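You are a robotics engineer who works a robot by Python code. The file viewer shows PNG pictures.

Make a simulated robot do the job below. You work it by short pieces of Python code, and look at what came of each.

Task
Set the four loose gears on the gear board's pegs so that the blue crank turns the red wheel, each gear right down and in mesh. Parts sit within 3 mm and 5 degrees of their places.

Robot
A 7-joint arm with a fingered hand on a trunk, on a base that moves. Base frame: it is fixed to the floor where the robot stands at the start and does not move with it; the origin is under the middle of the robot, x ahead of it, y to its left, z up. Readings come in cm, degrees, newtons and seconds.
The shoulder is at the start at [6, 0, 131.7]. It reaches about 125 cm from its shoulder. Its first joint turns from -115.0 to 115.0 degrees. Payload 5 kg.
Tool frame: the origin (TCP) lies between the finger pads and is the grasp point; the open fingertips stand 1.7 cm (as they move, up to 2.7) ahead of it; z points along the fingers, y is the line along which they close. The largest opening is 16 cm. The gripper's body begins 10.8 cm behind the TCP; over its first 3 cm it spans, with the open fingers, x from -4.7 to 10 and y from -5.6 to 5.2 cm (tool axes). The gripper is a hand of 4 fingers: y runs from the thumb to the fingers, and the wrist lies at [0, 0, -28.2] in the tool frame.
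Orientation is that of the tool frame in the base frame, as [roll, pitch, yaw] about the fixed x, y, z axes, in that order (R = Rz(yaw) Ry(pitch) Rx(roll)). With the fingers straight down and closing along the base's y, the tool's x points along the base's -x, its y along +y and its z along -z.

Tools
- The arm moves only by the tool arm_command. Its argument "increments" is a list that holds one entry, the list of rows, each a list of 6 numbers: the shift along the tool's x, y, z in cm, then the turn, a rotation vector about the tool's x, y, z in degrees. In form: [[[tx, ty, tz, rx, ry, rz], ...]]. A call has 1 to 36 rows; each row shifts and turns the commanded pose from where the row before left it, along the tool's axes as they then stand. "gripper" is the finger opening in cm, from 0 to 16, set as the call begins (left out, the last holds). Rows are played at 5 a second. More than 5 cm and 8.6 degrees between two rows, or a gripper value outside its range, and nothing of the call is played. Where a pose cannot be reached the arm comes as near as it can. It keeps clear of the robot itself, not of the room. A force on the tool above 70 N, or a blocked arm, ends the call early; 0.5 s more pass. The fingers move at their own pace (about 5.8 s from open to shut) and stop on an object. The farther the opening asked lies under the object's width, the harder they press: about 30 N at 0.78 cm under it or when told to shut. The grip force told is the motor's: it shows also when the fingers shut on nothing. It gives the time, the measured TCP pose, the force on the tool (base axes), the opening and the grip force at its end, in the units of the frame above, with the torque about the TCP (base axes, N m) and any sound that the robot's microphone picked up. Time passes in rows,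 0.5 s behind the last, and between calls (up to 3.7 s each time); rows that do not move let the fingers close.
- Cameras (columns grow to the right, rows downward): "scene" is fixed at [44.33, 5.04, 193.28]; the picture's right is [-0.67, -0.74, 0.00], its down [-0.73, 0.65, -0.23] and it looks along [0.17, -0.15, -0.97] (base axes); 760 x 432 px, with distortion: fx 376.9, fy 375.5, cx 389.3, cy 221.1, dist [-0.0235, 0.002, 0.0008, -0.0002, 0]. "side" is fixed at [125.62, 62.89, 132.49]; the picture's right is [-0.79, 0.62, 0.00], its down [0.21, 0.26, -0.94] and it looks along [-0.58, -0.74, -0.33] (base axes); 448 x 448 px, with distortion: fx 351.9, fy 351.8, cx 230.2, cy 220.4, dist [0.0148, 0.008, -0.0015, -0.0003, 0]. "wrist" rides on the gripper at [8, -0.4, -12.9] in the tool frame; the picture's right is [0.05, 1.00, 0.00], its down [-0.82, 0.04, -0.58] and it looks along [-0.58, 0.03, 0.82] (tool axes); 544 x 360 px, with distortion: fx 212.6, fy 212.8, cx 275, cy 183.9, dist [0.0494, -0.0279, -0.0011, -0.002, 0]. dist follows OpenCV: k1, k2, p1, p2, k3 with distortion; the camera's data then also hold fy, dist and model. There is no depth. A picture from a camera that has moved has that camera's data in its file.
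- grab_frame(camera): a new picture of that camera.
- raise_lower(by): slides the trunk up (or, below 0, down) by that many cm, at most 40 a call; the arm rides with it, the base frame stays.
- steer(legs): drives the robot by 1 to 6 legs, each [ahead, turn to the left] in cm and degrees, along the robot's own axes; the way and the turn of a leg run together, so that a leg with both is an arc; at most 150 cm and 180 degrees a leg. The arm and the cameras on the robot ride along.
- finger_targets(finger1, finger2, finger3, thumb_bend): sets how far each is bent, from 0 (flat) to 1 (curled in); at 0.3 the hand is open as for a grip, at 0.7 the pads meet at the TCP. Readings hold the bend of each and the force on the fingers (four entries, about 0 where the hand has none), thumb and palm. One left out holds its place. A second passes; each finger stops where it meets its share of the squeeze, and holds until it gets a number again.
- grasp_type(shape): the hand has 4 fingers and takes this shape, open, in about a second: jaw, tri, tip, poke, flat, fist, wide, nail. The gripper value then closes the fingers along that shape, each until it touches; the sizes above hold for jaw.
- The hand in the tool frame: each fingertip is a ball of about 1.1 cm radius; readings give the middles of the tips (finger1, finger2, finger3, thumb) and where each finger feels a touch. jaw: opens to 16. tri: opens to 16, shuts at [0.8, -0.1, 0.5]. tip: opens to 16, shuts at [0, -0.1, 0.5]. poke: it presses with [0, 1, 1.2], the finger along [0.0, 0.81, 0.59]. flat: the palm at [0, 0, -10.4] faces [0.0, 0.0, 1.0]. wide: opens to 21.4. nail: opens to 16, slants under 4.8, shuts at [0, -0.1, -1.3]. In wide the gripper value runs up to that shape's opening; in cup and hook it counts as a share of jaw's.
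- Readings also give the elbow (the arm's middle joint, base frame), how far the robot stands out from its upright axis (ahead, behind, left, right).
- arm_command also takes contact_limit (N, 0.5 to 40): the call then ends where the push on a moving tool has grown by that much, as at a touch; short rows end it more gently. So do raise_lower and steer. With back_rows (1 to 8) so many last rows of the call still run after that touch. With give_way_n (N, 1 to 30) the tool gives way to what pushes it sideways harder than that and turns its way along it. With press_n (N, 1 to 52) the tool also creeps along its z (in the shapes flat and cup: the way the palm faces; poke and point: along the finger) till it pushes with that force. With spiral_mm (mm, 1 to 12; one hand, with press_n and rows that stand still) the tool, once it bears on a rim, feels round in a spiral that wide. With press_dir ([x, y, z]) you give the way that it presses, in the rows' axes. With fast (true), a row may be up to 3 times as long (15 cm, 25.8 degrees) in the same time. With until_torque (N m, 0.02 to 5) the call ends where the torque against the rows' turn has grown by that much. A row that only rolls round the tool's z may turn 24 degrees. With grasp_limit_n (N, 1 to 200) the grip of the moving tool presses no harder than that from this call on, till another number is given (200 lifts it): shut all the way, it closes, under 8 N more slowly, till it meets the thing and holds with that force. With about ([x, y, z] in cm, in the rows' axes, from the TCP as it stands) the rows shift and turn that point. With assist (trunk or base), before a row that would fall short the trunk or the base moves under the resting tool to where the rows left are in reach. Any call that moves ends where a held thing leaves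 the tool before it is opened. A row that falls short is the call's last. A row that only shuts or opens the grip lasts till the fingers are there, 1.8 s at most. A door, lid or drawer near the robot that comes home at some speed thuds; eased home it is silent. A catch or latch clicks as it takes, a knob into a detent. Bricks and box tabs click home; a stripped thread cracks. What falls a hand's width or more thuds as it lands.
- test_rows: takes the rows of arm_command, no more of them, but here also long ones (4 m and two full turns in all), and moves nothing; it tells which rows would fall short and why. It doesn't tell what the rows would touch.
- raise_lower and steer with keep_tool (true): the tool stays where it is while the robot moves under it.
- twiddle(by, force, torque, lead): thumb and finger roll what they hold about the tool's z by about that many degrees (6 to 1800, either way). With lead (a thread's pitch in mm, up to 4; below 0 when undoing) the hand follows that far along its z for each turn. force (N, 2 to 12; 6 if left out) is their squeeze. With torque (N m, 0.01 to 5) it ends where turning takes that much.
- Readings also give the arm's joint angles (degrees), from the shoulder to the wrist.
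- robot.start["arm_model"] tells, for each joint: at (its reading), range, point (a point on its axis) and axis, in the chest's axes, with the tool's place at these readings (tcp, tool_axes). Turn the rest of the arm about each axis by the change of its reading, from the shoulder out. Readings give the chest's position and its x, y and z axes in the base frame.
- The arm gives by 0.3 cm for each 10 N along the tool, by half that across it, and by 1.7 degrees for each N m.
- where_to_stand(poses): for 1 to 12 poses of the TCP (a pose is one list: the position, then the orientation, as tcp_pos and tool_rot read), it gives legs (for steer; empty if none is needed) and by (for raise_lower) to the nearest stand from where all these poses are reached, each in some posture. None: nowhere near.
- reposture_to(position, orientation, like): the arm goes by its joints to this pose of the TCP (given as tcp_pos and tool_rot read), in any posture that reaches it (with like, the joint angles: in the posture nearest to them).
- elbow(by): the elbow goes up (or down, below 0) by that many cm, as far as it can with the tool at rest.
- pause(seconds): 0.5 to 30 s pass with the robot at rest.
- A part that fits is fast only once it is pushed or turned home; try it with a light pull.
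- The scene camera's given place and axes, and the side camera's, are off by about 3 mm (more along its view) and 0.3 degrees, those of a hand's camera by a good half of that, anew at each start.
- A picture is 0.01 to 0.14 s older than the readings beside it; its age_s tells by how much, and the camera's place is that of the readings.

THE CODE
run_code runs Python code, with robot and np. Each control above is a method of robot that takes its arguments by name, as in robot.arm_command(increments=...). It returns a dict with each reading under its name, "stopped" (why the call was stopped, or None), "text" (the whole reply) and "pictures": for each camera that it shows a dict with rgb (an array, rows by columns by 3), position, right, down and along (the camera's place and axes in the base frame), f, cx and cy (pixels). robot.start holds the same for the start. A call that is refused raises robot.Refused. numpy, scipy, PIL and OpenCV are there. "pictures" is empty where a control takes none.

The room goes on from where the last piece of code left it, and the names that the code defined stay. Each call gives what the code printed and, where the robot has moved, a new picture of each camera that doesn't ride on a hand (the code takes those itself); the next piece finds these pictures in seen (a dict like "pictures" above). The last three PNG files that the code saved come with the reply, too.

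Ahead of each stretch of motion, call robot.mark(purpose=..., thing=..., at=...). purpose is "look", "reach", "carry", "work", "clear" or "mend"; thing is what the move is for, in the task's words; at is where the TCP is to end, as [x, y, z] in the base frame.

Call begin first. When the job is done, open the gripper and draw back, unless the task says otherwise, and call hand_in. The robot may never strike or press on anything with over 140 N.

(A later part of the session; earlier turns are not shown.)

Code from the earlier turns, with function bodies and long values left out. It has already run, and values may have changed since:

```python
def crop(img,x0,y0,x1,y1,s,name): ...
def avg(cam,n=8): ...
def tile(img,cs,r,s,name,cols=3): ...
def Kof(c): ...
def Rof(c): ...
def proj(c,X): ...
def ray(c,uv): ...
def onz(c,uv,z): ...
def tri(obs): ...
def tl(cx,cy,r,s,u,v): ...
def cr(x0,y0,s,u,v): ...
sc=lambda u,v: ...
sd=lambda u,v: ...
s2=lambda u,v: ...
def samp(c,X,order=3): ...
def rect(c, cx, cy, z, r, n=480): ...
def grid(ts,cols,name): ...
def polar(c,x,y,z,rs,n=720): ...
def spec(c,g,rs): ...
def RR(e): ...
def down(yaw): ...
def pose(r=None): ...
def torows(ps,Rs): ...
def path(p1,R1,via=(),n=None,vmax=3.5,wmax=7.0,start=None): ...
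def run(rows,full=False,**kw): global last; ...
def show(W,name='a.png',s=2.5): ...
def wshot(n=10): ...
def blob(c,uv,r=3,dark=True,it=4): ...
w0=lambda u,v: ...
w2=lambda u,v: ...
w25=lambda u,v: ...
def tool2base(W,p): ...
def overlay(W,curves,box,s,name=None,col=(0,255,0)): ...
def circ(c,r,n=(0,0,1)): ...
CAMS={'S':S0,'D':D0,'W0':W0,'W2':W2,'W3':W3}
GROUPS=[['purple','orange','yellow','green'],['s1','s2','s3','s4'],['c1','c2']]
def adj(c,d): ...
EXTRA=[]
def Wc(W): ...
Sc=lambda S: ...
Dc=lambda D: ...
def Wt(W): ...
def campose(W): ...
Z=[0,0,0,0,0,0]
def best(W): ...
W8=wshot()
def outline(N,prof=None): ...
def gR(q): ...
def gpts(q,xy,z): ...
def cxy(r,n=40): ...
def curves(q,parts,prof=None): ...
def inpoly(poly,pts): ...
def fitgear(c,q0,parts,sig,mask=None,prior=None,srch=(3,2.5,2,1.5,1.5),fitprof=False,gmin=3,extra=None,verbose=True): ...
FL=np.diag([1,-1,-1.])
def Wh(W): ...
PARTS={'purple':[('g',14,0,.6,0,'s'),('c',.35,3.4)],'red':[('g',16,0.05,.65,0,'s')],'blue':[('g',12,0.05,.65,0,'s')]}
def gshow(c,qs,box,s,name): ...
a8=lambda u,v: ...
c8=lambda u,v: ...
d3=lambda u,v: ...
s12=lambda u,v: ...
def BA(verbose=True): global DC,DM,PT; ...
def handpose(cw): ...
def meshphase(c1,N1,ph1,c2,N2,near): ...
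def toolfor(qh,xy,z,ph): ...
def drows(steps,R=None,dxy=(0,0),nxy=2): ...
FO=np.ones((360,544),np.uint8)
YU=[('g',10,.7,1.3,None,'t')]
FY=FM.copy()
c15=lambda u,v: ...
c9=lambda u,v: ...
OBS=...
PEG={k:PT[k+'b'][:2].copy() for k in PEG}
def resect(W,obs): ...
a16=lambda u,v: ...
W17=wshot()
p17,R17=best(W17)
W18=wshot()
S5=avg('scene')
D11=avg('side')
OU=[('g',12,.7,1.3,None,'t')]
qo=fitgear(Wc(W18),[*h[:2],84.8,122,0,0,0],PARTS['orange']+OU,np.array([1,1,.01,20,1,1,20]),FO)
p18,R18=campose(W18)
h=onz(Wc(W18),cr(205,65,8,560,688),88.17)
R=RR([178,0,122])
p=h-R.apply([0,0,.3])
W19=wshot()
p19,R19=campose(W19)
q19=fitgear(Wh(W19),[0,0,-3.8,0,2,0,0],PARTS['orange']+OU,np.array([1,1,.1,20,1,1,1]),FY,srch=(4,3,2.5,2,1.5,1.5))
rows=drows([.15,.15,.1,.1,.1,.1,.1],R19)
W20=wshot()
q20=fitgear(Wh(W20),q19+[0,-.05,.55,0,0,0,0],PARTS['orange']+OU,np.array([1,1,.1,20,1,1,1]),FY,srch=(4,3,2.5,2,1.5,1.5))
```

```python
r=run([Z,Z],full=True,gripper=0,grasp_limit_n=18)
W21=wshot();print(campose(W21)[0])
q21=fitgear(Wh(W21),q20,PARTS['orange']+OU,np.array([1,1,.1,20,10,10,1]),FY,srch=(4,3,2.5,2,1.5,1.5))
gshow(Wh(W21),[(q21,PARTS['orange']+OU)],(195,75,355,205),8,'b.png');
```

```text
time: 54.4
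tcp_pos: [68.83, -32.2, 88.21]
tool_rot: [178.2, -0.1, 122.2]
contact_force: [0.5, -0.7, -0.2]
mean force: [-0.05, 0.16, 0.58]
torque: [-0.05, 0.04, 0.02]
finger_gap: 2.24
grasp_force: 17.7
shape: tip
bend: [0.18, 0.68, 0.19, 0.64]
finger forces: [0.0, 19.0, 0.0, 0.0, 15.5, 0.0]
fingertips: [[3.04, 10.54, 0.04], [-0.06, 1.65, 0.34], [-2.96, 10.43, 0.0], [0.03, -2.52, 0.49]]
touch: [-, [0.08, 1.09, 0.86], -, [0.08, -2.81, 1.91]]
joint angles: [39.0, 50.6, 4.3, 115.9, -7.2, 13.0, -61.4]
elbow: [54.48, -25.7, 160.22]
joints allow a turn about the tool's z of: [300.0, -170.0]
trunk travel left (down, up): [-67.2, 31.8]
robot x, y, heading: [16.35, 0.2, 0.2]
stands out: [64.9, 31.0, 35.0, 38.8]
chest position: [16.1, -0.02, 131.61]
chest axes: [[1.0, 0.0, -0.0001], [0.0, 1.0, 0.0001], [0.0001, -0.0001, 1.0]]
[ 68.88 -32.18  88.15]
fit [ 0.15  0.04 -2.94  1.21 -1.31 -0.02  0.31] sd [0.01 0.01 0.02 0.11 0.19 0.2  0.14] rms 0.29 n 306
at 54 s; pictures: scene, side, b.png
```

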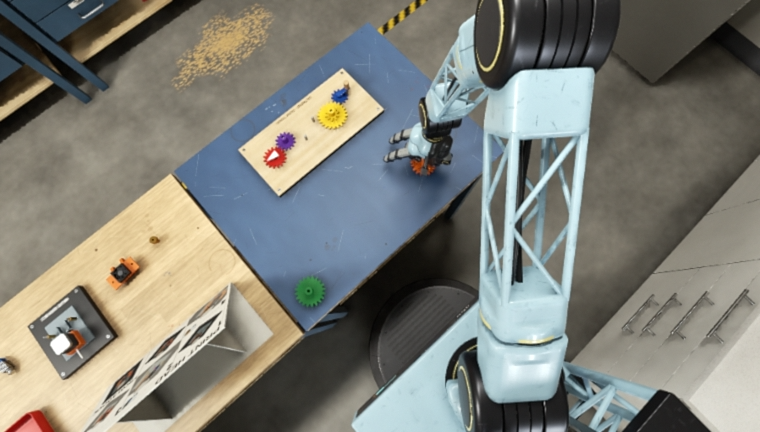

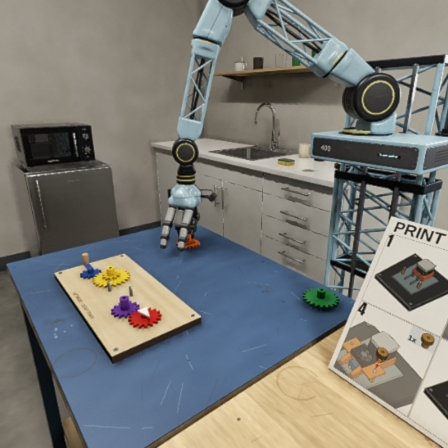

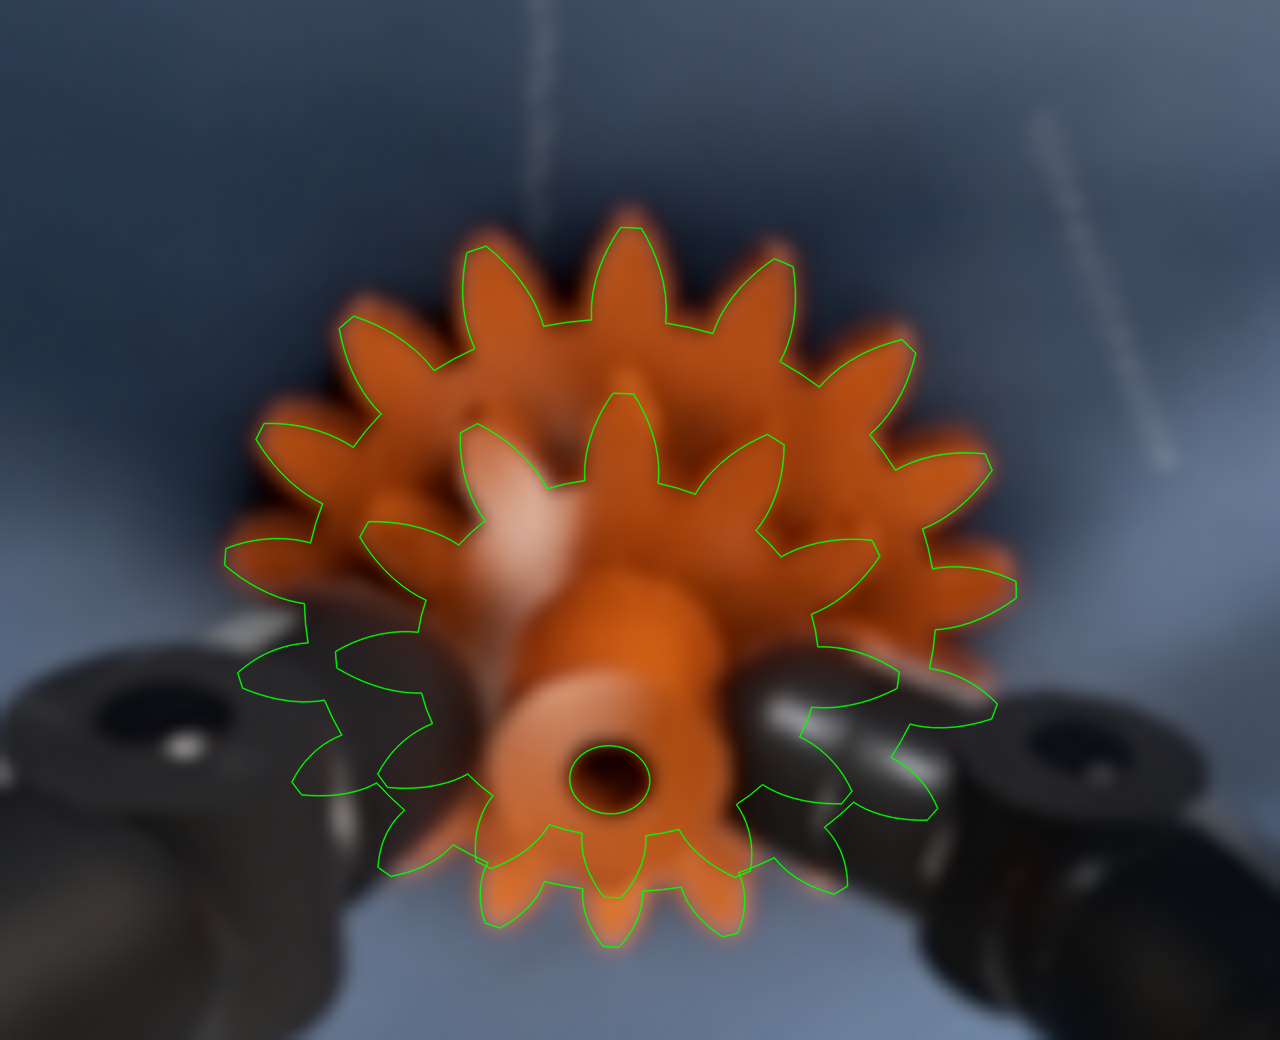

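```python
robot.mark(purpose='carry',thing='orange gear',at=[*PEG['p3'].tolist(),89.9])
st=best(W21)
r=run(path(st[0]+[.3,.2,2.5],st[1],via=[st[0]+[0,0,1.5]],n=4,start=st),full=True)
W22=wshot()
q22=fitgear(Wh(W22),q21,PARTS['orange']+OU,np.array([1,1,.1,20,10,10,1]),FY,srch=(4,3,2.5,2,1.5,1.5))
gshow(Wh(W22),[(q22,PARTS['orange']+OU)],(195,75,355,205),8,'b.png');
```

```text
time: 55.6
tcp_pos: [69.16, -31.92, 90.68]
tool_rot: [178.1, 0.0, 122.2]
contact_force: [-0.2, 0.7, -0.3]
torque: [0.0, 0.0, 0.02]
finger_gap: 2.24
grasp_force: 18.0
shape: tip
bend: [0.27, 0.68, 0.27, 0.64]
finger forces: [0.0, 17.9, 0.0, 0.0, 15.4, 0.1]
fingertips: [[2.98, 9.54, 0.53], [-0.06, 1.65, 0.34], [-3.04, 9.55, 0.42], [0.03, -2.52, 0.49]]
touch: [-, [0.09, 1.01, 0.72], -, [0.04, -2.81, 1.88]]
joint angles: [39.0, 47.8, 4.8, 116.8, -7.1, 14.9, -61.2]
elbow: [53.43, -24.59, 162.2]
joints allow a turn about the tool's z of: [300.0, -160.0]
trunk travel left (down, up): [-67.2, 31.8]
robot x, y, heading: [16.35, 0.2, 0.2]
stands out: [64.3, 31.0, 35.0, 38.5]
chest position: [16.11, -0.02, 131.61]
chest axes: [[1.0, 0.0, -0.0002], [0.0, 1.0, 0.0], [0.0002, 0.0, 1.0]]
fit [ 0.14  0.03 -2.95  1.24 -1.82 -0.3   0.19] sd [0.01 0.01 0.02 0.11 0.2  0.19 0.14] rms 0.27 n 316
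at 56 s; pictures: scene, side, b.png
```

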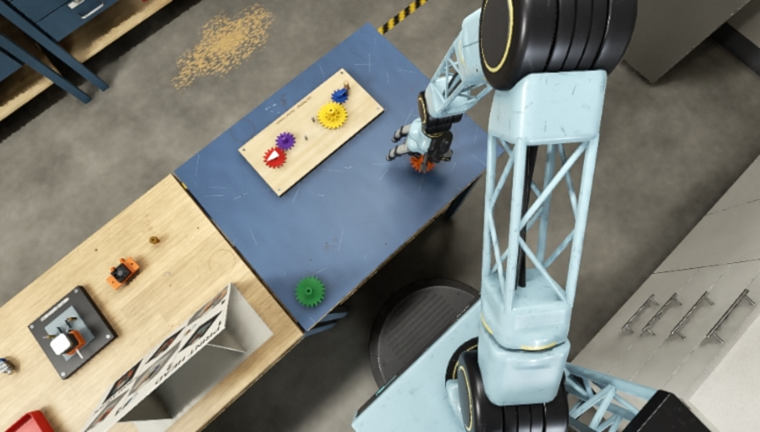

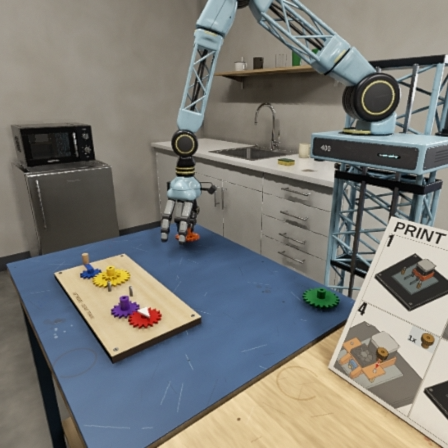

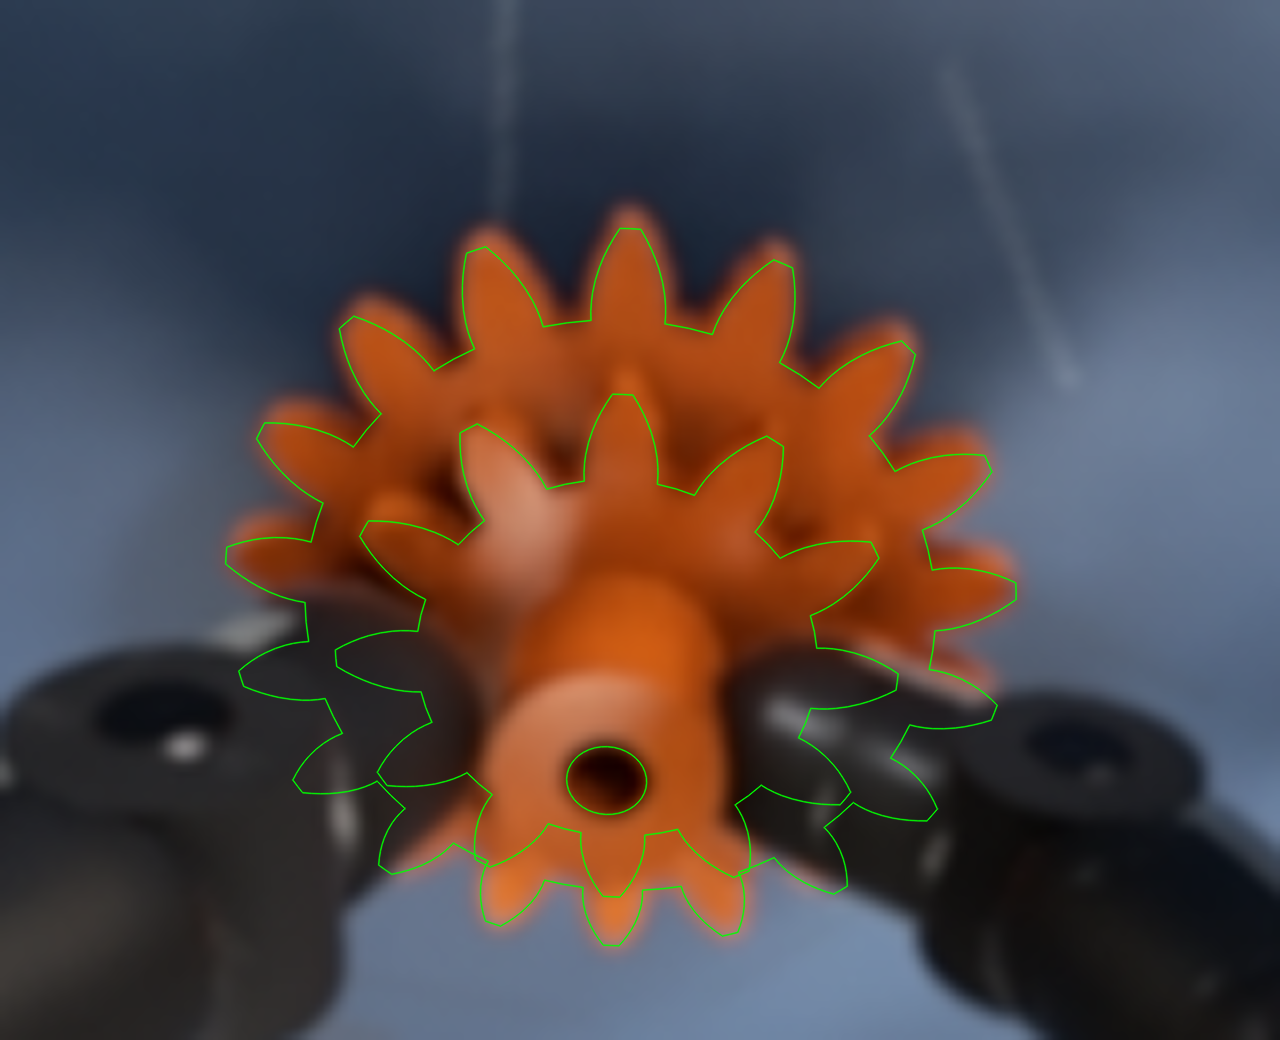

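```python
qh=np.array([.03,.03,-3.17,1.24,-1.9,-.7])
phO=meshphase(PEG['p4'],14,94.7,PEG['p3'],18,94.4);print(phO)
p,R=toolfor(qh,PEG['p3'],89.85,phO);print(p,R.as_euler('xyz',degrees=True))
st=best(W22)
rows=path(p+[0,0,.5],R,via=[st[0]+[3,2,7],p+[-1,-1,7.5],p+[0,0,4.5]],n=17,start=st)+drows([.3,.2],R)
r=run(rows)
W23=wshot();D12=avg('side');show(W23,'b.png');print(campose(W23)[0])
q23=fitgear(Wh(W23),q22,PARTS['orange']+OU,np.array([1,1,.1,20,10,10,1]),FY)
overlay(Dc(D12),[circ([*PEG['p3'],z],.3) for z in (86.52,88.9,93.15)],(85,245,165,325),14,'a.png');
overlay(Wc(W23),[circ([*PEG[k],z],.3) for k in ['p2','p3'] for z in (86.52,88.9)]+[circ([*PEG[k],89.95],.35) for k in ['p1','p4']]+[curves(np.r_[PEG['p4'],86.55,94.7,0,0],PARTS['purple'])[0][0]],(200,40,390,280),6,'c.png');
```

```text
94.31473248235065
[ 98.32 -10.49  93.02] [-178.1     0.7    93.09]
{'time': 59.9, 'tcp_pos': [98.36, -10.59, 92.93], 'tool_rot': [-178.2, 0.9, 93.0], 'contact_force': [-1.5, -0.5, 0.1], 'torque': [0.01, 0.0, 0.04], 'finger_gap': 2.22, 'grasp_force': 18.0, 'finger forces': [0.0, 22.9, 0.0, 0.0, 15.5, 0.0], 'fingertips': [[2.98, 9.54, 0.53], [-0.06, 1.69, 0.41], [-3.04, 9.55, 0.42], [0.03, -2.52, 0.49]], 'joint angles': [4.0, 59.1, -5.6, 81.2, 5.5, 41.7, -14.0], 'stopped': None}
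[ 98.43 -10.47  92.99]
fit [ 0.09  0.02 -3.04  1.89 -1.87  0.48 -0.01] sd [0.01 0.01 0.02 0.11 0.19 0.2  0.15] rms 0.25 n 319
at 60 s; pictures: scene, side, b.png, a.png, c.png
```

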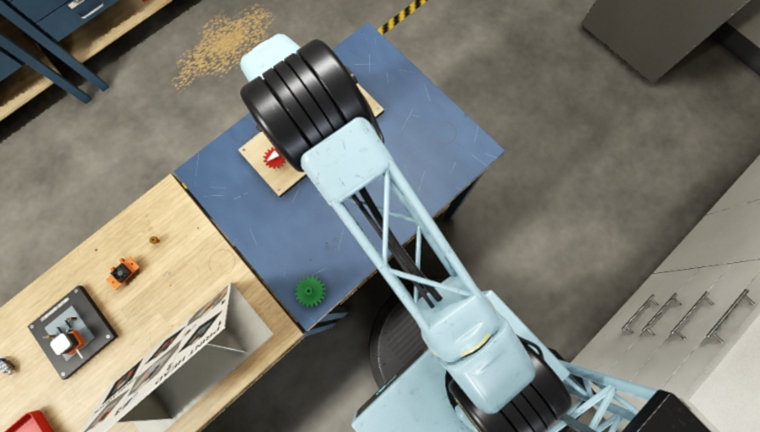

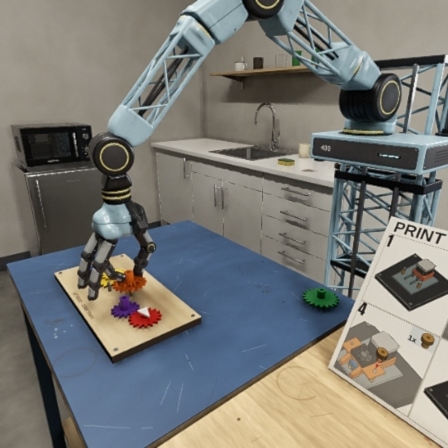

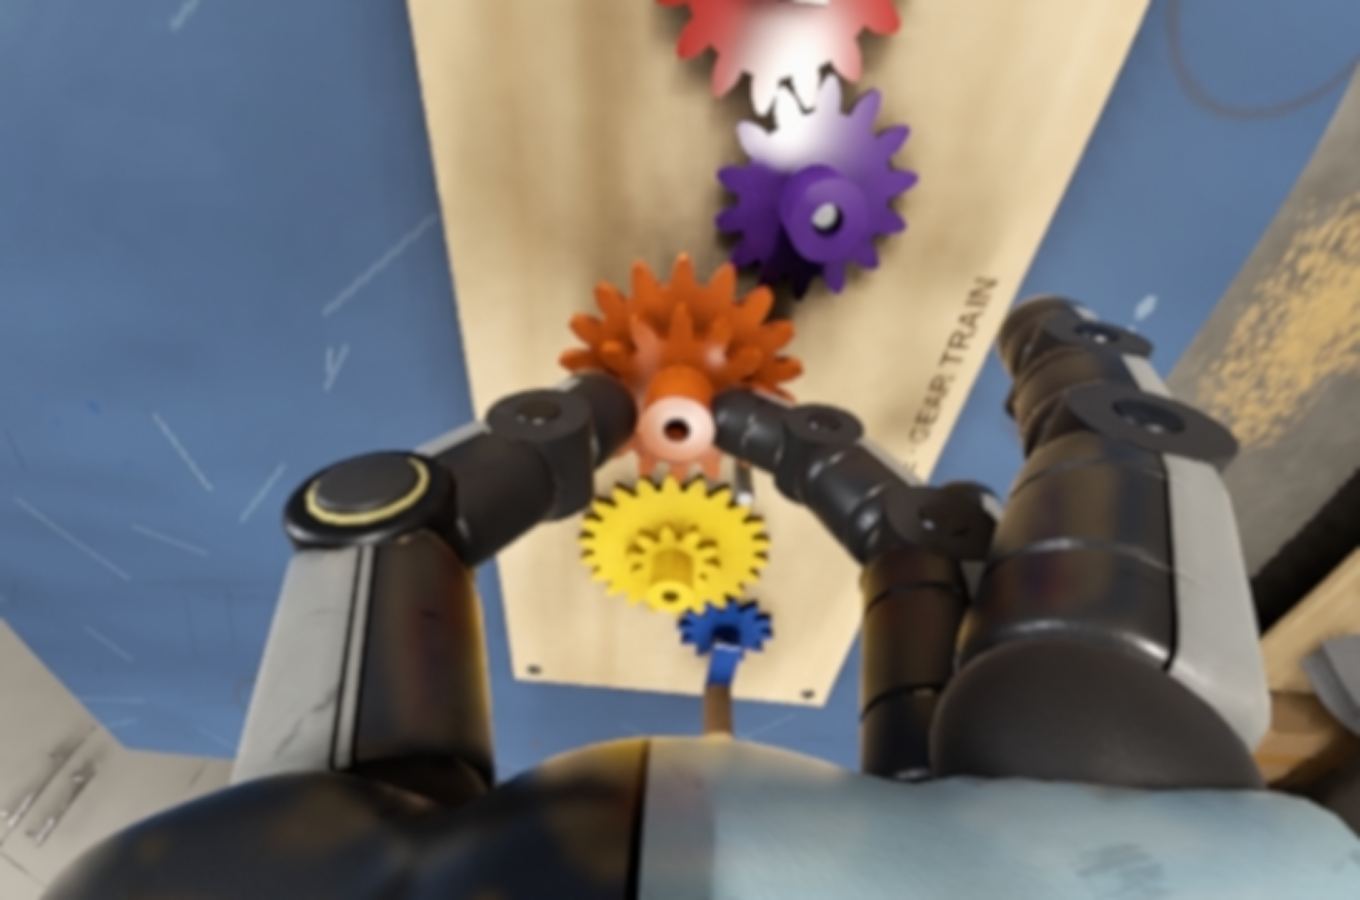

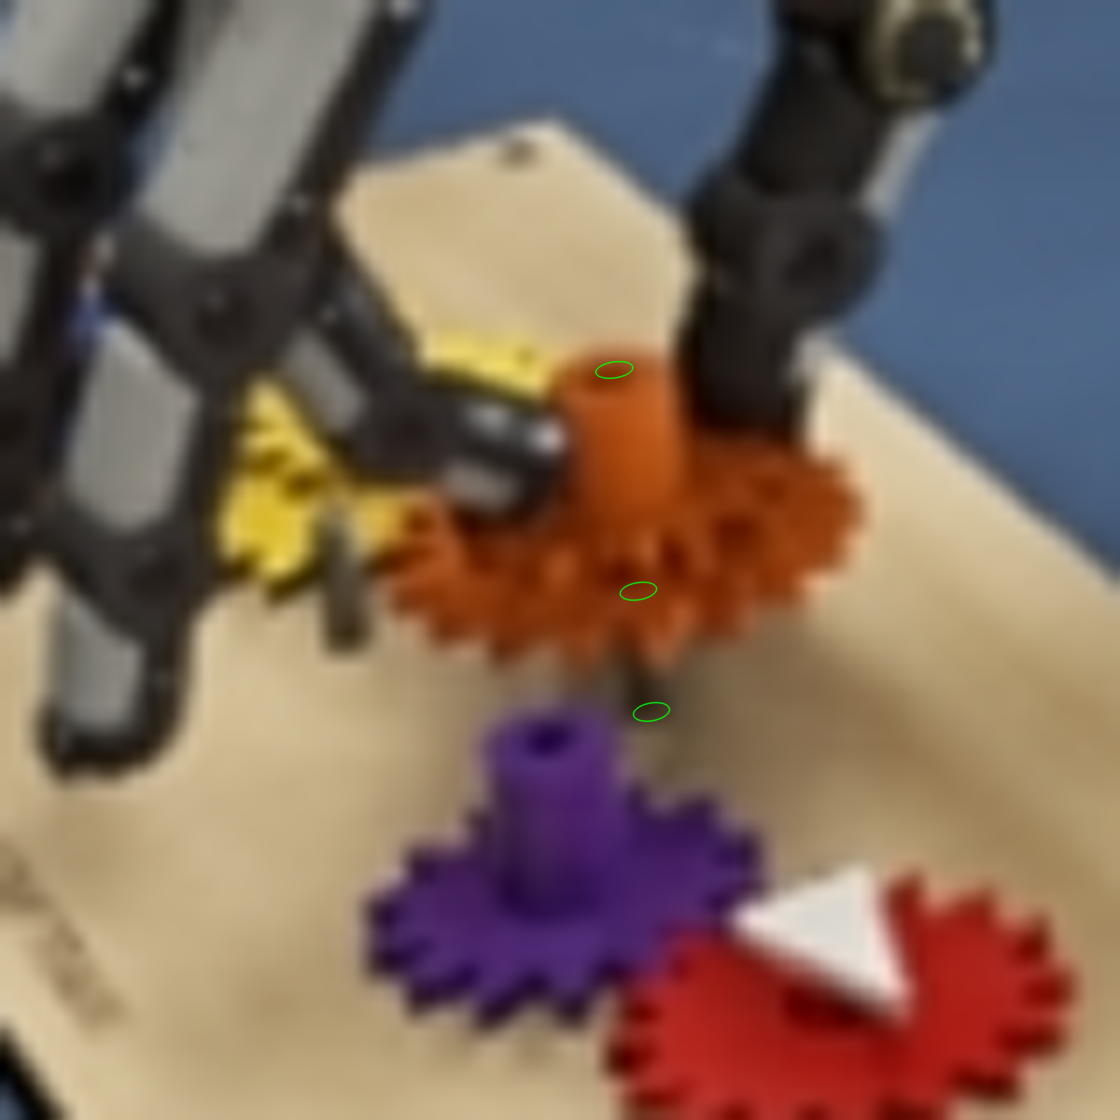

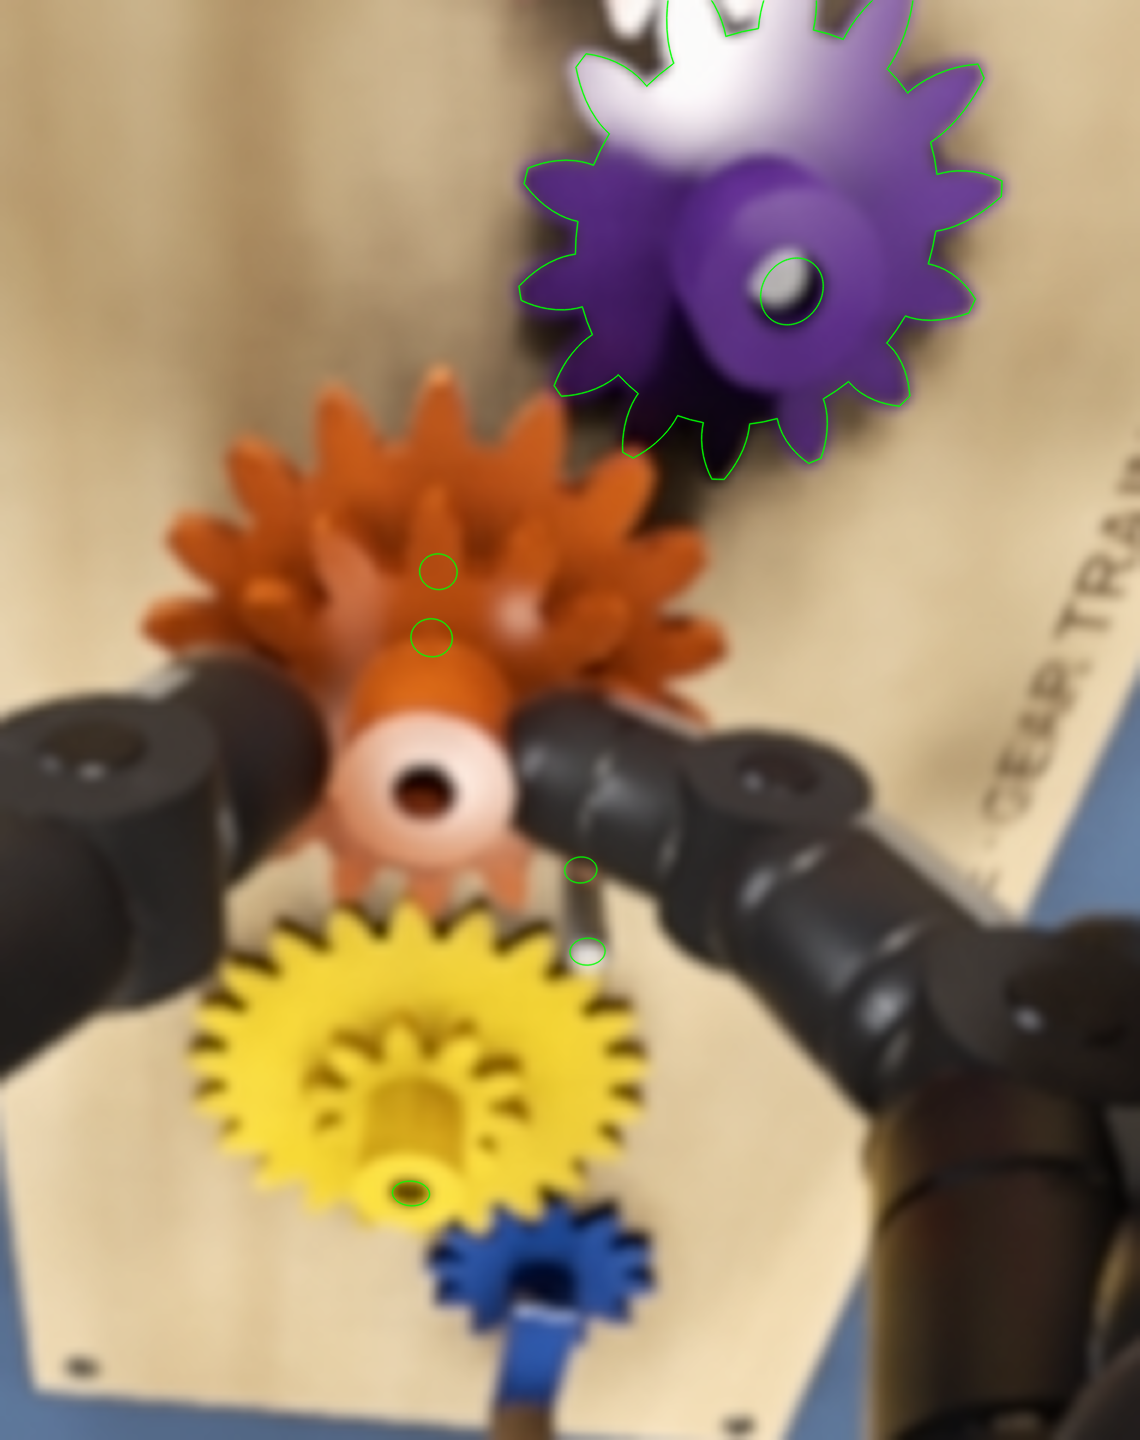

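```python
a23=lambda u,v:cr(200,40,6,u,v)
PT['p1h']=np.r_[PEG['p1'],89.95]
c23,p23,R23=resect(W23,[('p2t',a23(587,953),.4),('p4t',a23(779,278),.4),('s1',a23(738,1426),.3),('s2',a23(81,1366),.3),('p1h',a23(410,1192),.5)])
qh=np.array([.03,.02,-3.17,1.8,-1.9,-.3])
b=p23+R23.apply(FL@qh[:3]);print('bottom',b,'peg',PEG['p3'])
print(tri([(c23,a23(423,792)),(Dc(D12),cr(85,245,14,606,377))]))
qd=fitgear(Dc(D12),[*b,phO,0,0],PARTS['orange'],np.array([.1,.02,1,20,5,5]),srch=(1.5,1,1))
qp=fitgear(c23,[*PEG['p4'],86.55,94.7,0,0],PARTS['purple'][:1],np.array([.1,.1,.01,20,.05,.05]))
qy=fitgear(c23,[*PEG['p1'],86.55,112.6,0,0,-9.82],PARTS['yellow']+YU,np.array([.1,.1,.01,20,.05,.05,1]))
g1=meshphase(PEG['p1'],10,qy[3]-9.82,PEG['p2'],20,92)
for po in (93.8,94.3,94.8,95.3): print(po,g1,meshphase(PEG['p3'],12,po,PEG['p2'],20,g1))
print(meshphase(PEG['p4'],14,qp[3],PEG['p3'],18,94.4))
```

```text
resect [-0.02 -0.04 -0.04  0.01 -0.02  0.09] res [ 0.09 -0.09 -0.31 -0.31 -0.13 -0.18  0.3   0.36  0.14  0.38] tcp [ 98.4  -10.43  93.  ] [-178.07    0.79   93.04]
bottom [ 98.28 -10.45  89.84] peg [ 98.18 -10.51]
(array([ 98.29, -10.49,  93.04]), [array([0.51, 0.44]), array([0.2 , 0.04])])
fit [ 98.33 -10.45  89.74  94.79   0.43  -0.63] sd [0.03 0.02 0.02 0.61 0.42 0.49] rms 0.12 n 262 
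fit [101.83  -5.19  86.61  95.1    0.03   0.02] sd [0.01 0.   0.02 0.06 0.06 0.05] rms 0.33 n 299 
fit [ 98.86 -21.49  86.57 113.2   -0.08  -0.02  -9.68] sd [0.01 0.02 0.02 0.09 0.08 0.05 0.27] rms 0.23 n 546 
93.8 91.08784275106564 91.13893354568025
94.3 91.08784275106564 90.83893354568025
94.8 91.08784275106564 90.53893354568025
95.3 91.08784275106564 90.23893354568025
94.00255565981442
at 60 s; pictures: none, as the robot has not moved
```

```python
rows=drows([.15,.15,.15,.15,.2,.25,.35,.4,.4,.3,.25,.2,.15,.15,.15,.1,.1],R23,dxy=(-.11,-.05));rows[0][5]=.35;rows[1][5]=.35
r=run(rows,full=True,contact_limit=4)
W24=wshot();D13=avg('side');print(campose(W24)[0])
q24=fitgear(Wh(W24),q23,PARTS['orange']+OU,np.array([1,1,.1,20,10,10,1]),FY)
crop(W24['rgb'],200,30,400,230,6,'a.png');crop(D13['rgb'],80,245,170,335,12,'b.png')
```

```text
time: 61.7
tcp_pos: [98.35, -10.65, 92.46]
tool_rot: [-178.0, 0.7, 92.5]
contact_force: [-0.1, -0.4, 0.3]
torque: [0.03, -0.03, -0.01]
finger_gap: 2.23
grasp_force: 18.0
shape: tip
bend: [0.27, 0.68, 0.27, 0.64]
finger forces: [0.0, 22.3, 0.1, 0.1, 16.0, 0.0]
fingertips: [[2.98, 9.54, 0.53], [-0.06, 1.69, 0.41], [-3.04, 9.55, 0.42], [0.03, -2.52, 0.49]]
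touch: [-, [0.13, 1.0, 0.73], -, [0.04, -2.99, 2.0]]
joint angles: [4.1, 59.5, -5.6, 81.2, 5.7, 41.3, -13.7]
elbow: [67.47, -3.78, 153.32]
joints allow a turn about the tool's z of: [220.0, -200.0]
trunk travel left (down, up): [-67.2, 31.8]
robot x, y, heading: [16.35, 0.2, 0.2]
stands out: [93.0, 31.0, 35.0, 35.0]
chest position: [16.11, -0.01, 131.61]
chest axes: [[1.0, 0.0, -0.0001], [0.0, 1.0, 0.0], [0.0001, 0.0, 1.0]]
stopped in row 6: the force on the tool changed by as much as was asked; the commanded pose now lies on the row's line, as far along as the tool got
[ 98.37 -10.66  92.39]
fit [ 0.09  0.05 -3.04  1.92 -2.38  0.19 -0.05] sd [0.01 0.01 0.02 0.12 0.2  0.21 0.15] rms 0.26 n 326
at 62 s; pictures: scene, side, a.png, b.png
```

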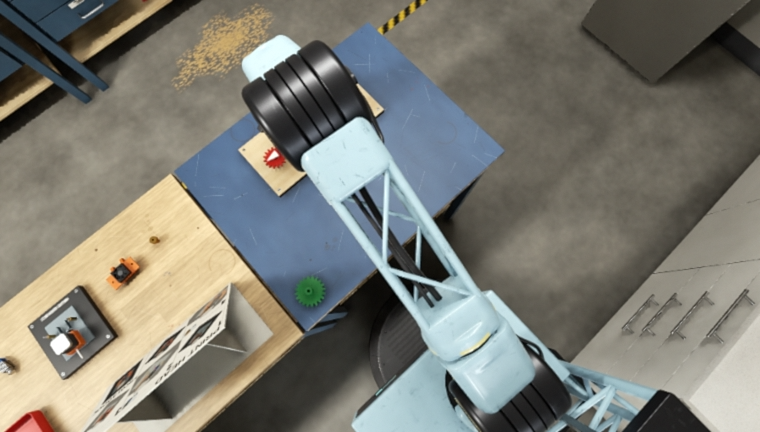

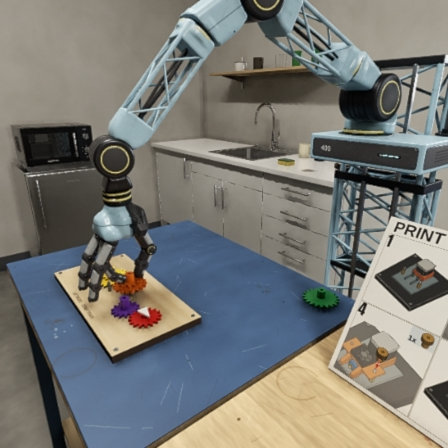

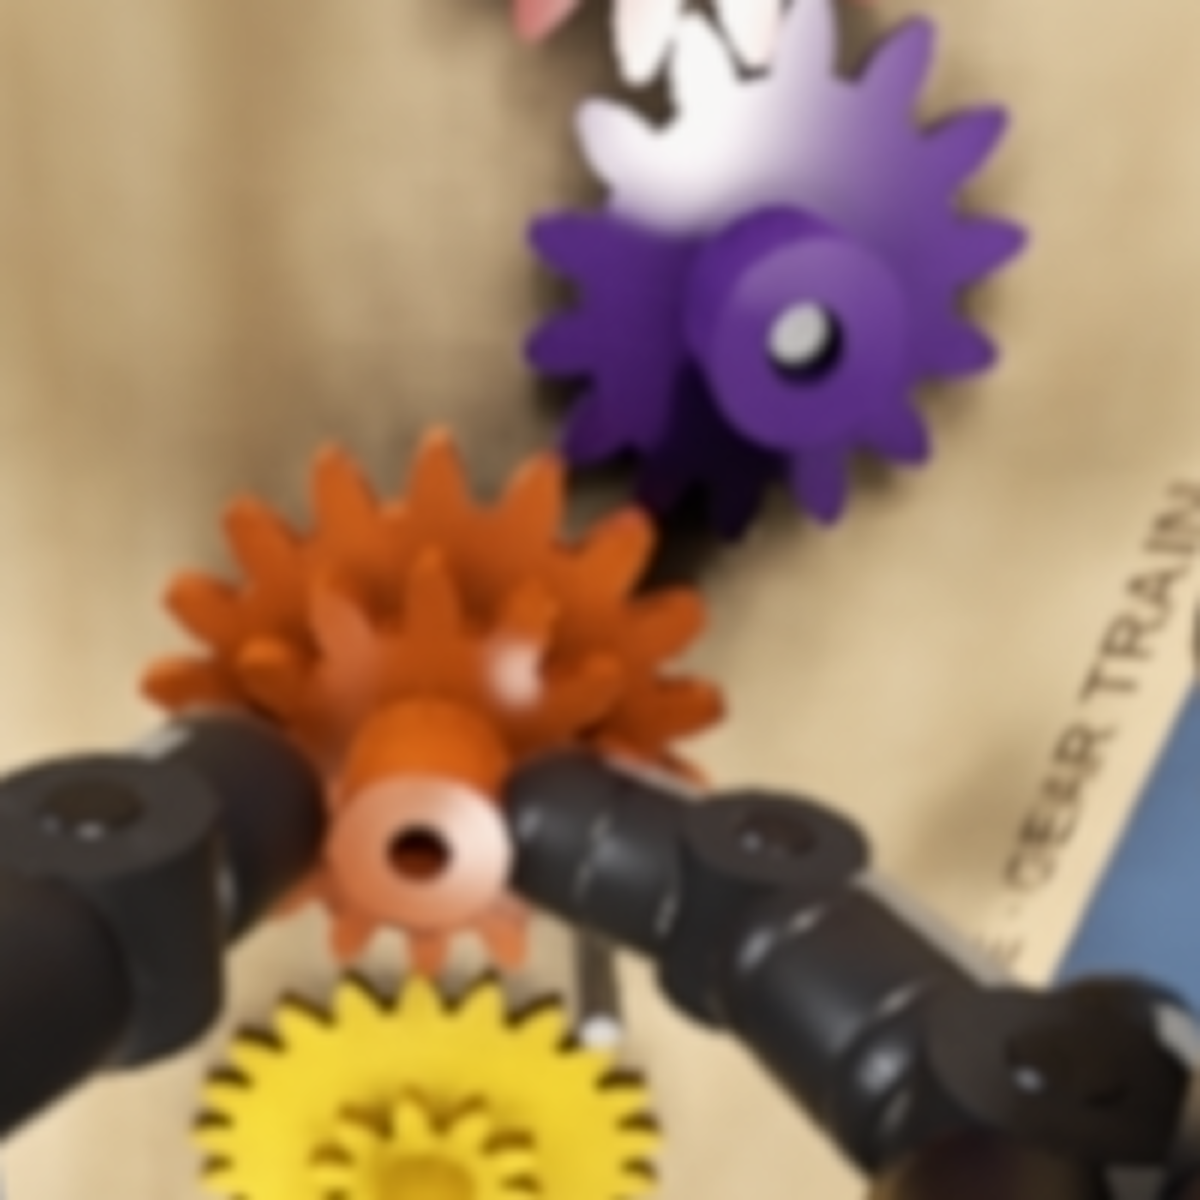

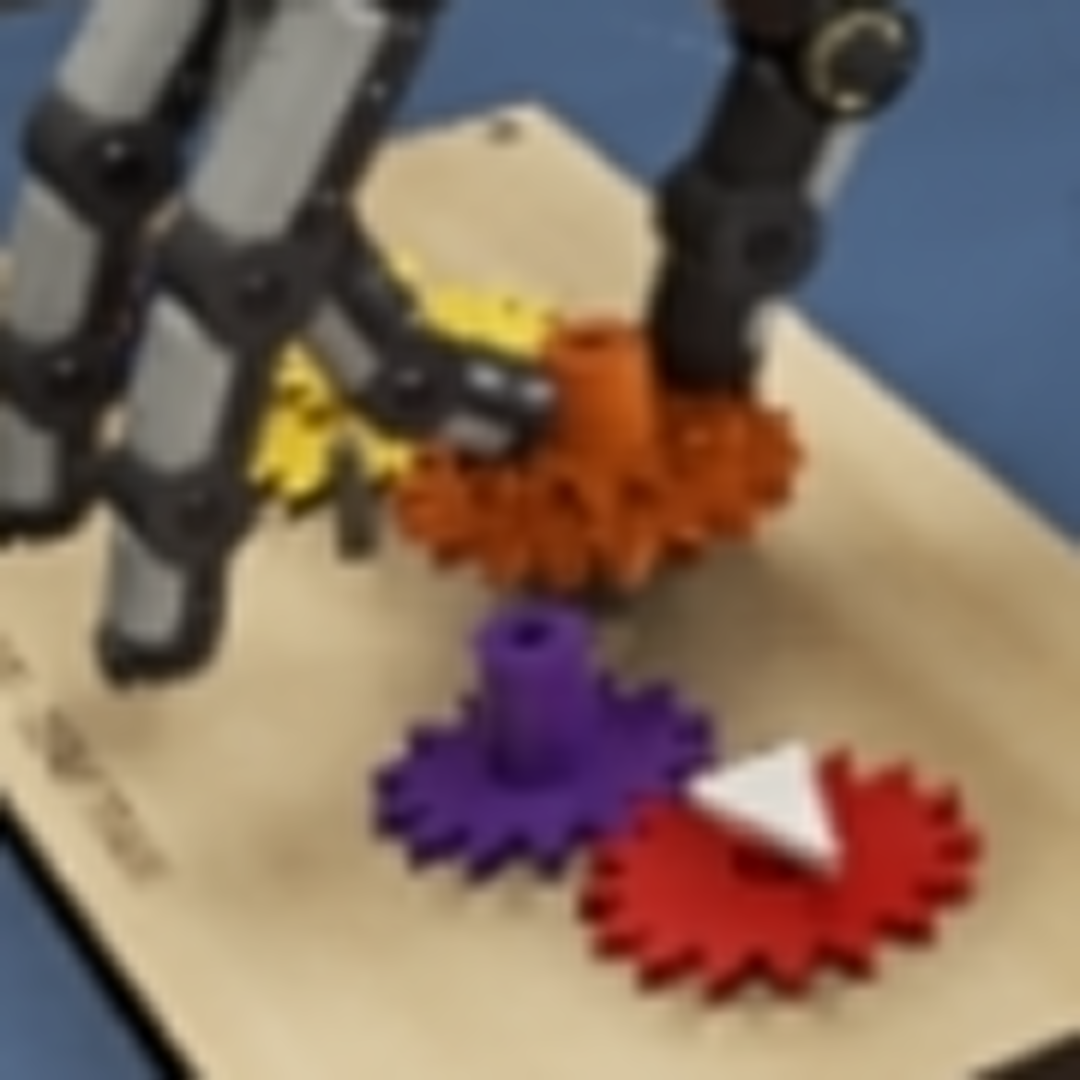

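```python
a24=lambda u,v:cr(200,30,6,u,v)
def auto(W,k,r=3.5): return (k,blob(W,proj(Wc(W),PT[k])[0],r),.3)
c24,p24,R24=resect(W24,[('p2t',a24(600,1032),.4),('p4t',a24(798,332),.4),auto(W24,'s1'),auto(W24,'s2'),auto(W24,'p1h')])
qh=np.array([.03,.05,-3.17,1.9,-2.3,-.5])
b=p24+R24.apply(FL@qh[:3]);print('bottom',b,'peg',PEG['p3'])
print(tri([(c24,a24(420,852)),(Dc(D13),cr(80,245,12,585,342))]))
qd=fitgear(Dc(D13),[*b,phO,0,0],PARTS['orange'],np.array([.1,.02,1,20,5,5]),srch=(1.5,1,1))
qp=fitgear(c24,[*PEG['p4'],86.55,94.7,0,0],PARTS['purple'][:1],np.array([.1,.1,.01,20,.05,.05]))
c8w=adj(W8,DM+DC['W8']);print(onz(c8w,[a8(285,968),a8(1012,285)],88.9),onz(c8w,[a8(285,968),a8(1012,285)],89.15))
```

```text
resect [-0.05 -0.06 -0.04 -0.   -0.01  0.08] res [ 0.03 -0.64 -0.43 -0.33 -0.24 -0.08  0.22 -0.01  0.29  0.66] tcp [ 98.31 -10.59  92.39] [-177.94    0.86   92.54]
bottom [ 98.15 -10.61  89.22] peg [ 98.18 -10.51]
(array([ 98.17, -10.59,  92.54]), [array([0.64, 0.54]), array([0.25, 0.05])])
fit [ 98.2  -10.61  89.25  94.91  -0.18  -1.21] sd [0.03 0.02 0.02 0.56 0.41 0.49] rms 0.12 n 264 
fit [101.82  -5.21  86.59  95.15   0.02   0.03] sd [0.01 0.   0.02 0.05 0.05 0.05] rms 0.33 n 302 
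[[ 98.18 -10.54  88.9 ]
 [101.91  -5.26  88.9 ]] [[ 98.21 -10.42  89.15]
 [101.89  -5.2   89.15]]
at 62 s; pictures: none, as the robot has not moved
```

```python
OBS=[o for o in OBS if not(o[1]=='D' and o[0] in('p1t','p2t','p3t','p4t'))]
OBS+=[('p1t','D',s2(488,307),.3),('p2t','D',s2(466,441),.3),('p3t','D',s2(727,499),.3),('p4t','D',s2(657,674),.3)]
CAMS['W23']=W23;CAMS['W24']=W24
OBS+=[(k,'W23',uv,s) for k,uv,s in [('p2t',a23(587,953),.4),('p4t',a23(777,276),.5),auto(W23,'s1'),auto(W23,'s2'),auto(W23,'p1h'),('p4h',a23(787,287),.5)]]
OBS+=[(k,'W24',uv,s) for k,uv,s in [('p2t',a24(600,1032),.4),('p4t',a24(796,330),.5),auto(W24,'s1'),auto(W24,'s2'),auto(W24,'p1h'),('p4h',a24(806,342),.5),('held3',a24(420,852),.3)]]
OBS+=[('held3','D',cr(80,245,12,585,342),.25),('p4h','D',blob(D11,cr(70,245,12,649,633),2),.25),('p1h','D',blob(D11,cr(70,245,12,485,272),2),.25)]
GROUPS.append(['p1h','p4h'])
EXTRA.append(lambda P_,m:np.concatenate([(P_[k+'h']-P_[k+'b'])[:2]/.04 for k in('p1','p4')]))
BA(False);print(DM,DC['W24'])
for k in ['held3','p1t','p1b','p2t','p3t','p4t','p1h','p4h','green']: print(k,PT[k])
c24=adj(W24,DM+DC['W24']);p24,R24=handpose(c24)
print('hole in H',FL@R24.inv().apply(PT['held3']-p24))
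q=fitgear(Wh(W24),q24,PARTS['orange']+OU,np.array([1,1,.1,20,10,10,1]),FY)
b=p24+R24.apply(FL@q[:3]);print('bottom',b,'at tip height',onz(c24,proj(c24,b),PT['p3t'][2]+.05))
qd=fitgear(Dc(D13),[*b,phO,0,0],PARTS['orange'],np.array([.1,.02,1,20,5,5]),srch=(1.5,1,1))
```

```text
[ 0.12  0.08 -0.09 -0.01 -0.17  0.23] [-0.01 -0.03  0.02 -0.02  0.01  0.  ]
held3 [ 98.17 -10.64  92.48]
p1t [ 98.9  -21.43  89.01]
p1b [ 98.9  -21.43  86.51]
p2t [101.41 -16.02  89.01]
p3t [ 98.19 -10.51  89.01]
p4t [101.87  -5.24  89.01]
p1h [ 98.89 -21.44  89.91]
p4h [101.84  -5.21  89.91]
green [62.13 18.03 88.18]
hole in H [0.   0.19 0.12]
fit [ 0.08  0.05 -3.02  1.96 -2.38  0.12 -0.05] sd [0.01 0.01 0.02 0.12 0.2  0.21 0.15] rms 0.26 n 325 
bottom [ 98.19 -10.61  89.33] at tip height [ 98.19 -10.75  89.06]
fit [ 98.24 -10.61  89.26  95.35  -0.73  -1.2 ] sd [0.03 0.02 0.02 0.56 0.43 0.5 ] rms 0.12 n 245
at 62 s; pictures: none, as the robot has not moved
```

```python
PEG={k:PT[k+'b'][:2].copy() for k in PEG}
r=run(drows([-.02,0,.05,.1,.15,.2,.3,.35,.35,.3,.25,.2,.2,.15,.15,.15,.1,.1],R24,dxy=(-.01,.14)),full=True,contact_limit=4)
W25=wshot();D14=avg('side');print(campose(W25)[0])
q25=fitgear(Wh(W25),q24,PARTS['orange']+OU,np.array([1,1,.1,20,10,10,1]),FY)
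crop(W25['rgb'],200,30,420,240,5,'a.png');crop(D14['rgb'],80,245,170,335,12,'b.png')
```

```text
time: 63.6
tcp_pos: [98.24, -10.57, 92.25]
tool_rot: [-178.0, 0.7, 92.5]
contact_force: [0.8, 0.4, 0.0]
torque: [0.04, -0.02, -0.03]
finger_gap: 2.23
grasp_force: 18.2
shape: tip
bend: [0.27, 0.68, 0.27, 0.64]
finger forces: [0.0, 22.3, 0.0, 0.1, 15.3, 0.0]
fingertips: [[2.98, 9.54, 0.53], [-0.06, 1.69, 0.41], [-3.04, 9.55, 0.42], [0.03, -2.52, 0.49]]
touch: [-, [0.22, 1.05, 0.83], -, [0.13, -2.92, 1.86]]
joint angles: [4.0, 59.6, -5.5, 81.2, 5.7, 41.2, -13.7]
elbow: [67.08, -3.41, 153.11]
joints allow a turn about the tool's z of: [220.0, -200.0]
trunk travel left (down, up): [-67.2, 31.8]
robot x, y, heading: [16.35, 0.2, 0.2]
stands out: [93.1, 31.0, 35.0, 35.0]
chest position: [16.12, 0.0, 131.61]
chest axes: [[1.0, 0.0, -0.0002], [0.0, 1.0, -0.0001], [0.0002, 0.0001, 1.0]]
stopped in row 7: the force on the tool changed by as much as was asked; the commanded pose now lies on the row's line, as far along as the tool got
[ 98.5  -10.5   92.26]
fit [ 0.11  0.04 -3.03  2.05 -2.48 -0.53 -0.14] sd [0.01 0.01 0.02 0.13 0.21 0.22 0.15] rms 0.26 n 321
at 64 s; pictures: scene, side, a.png, b.png
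```

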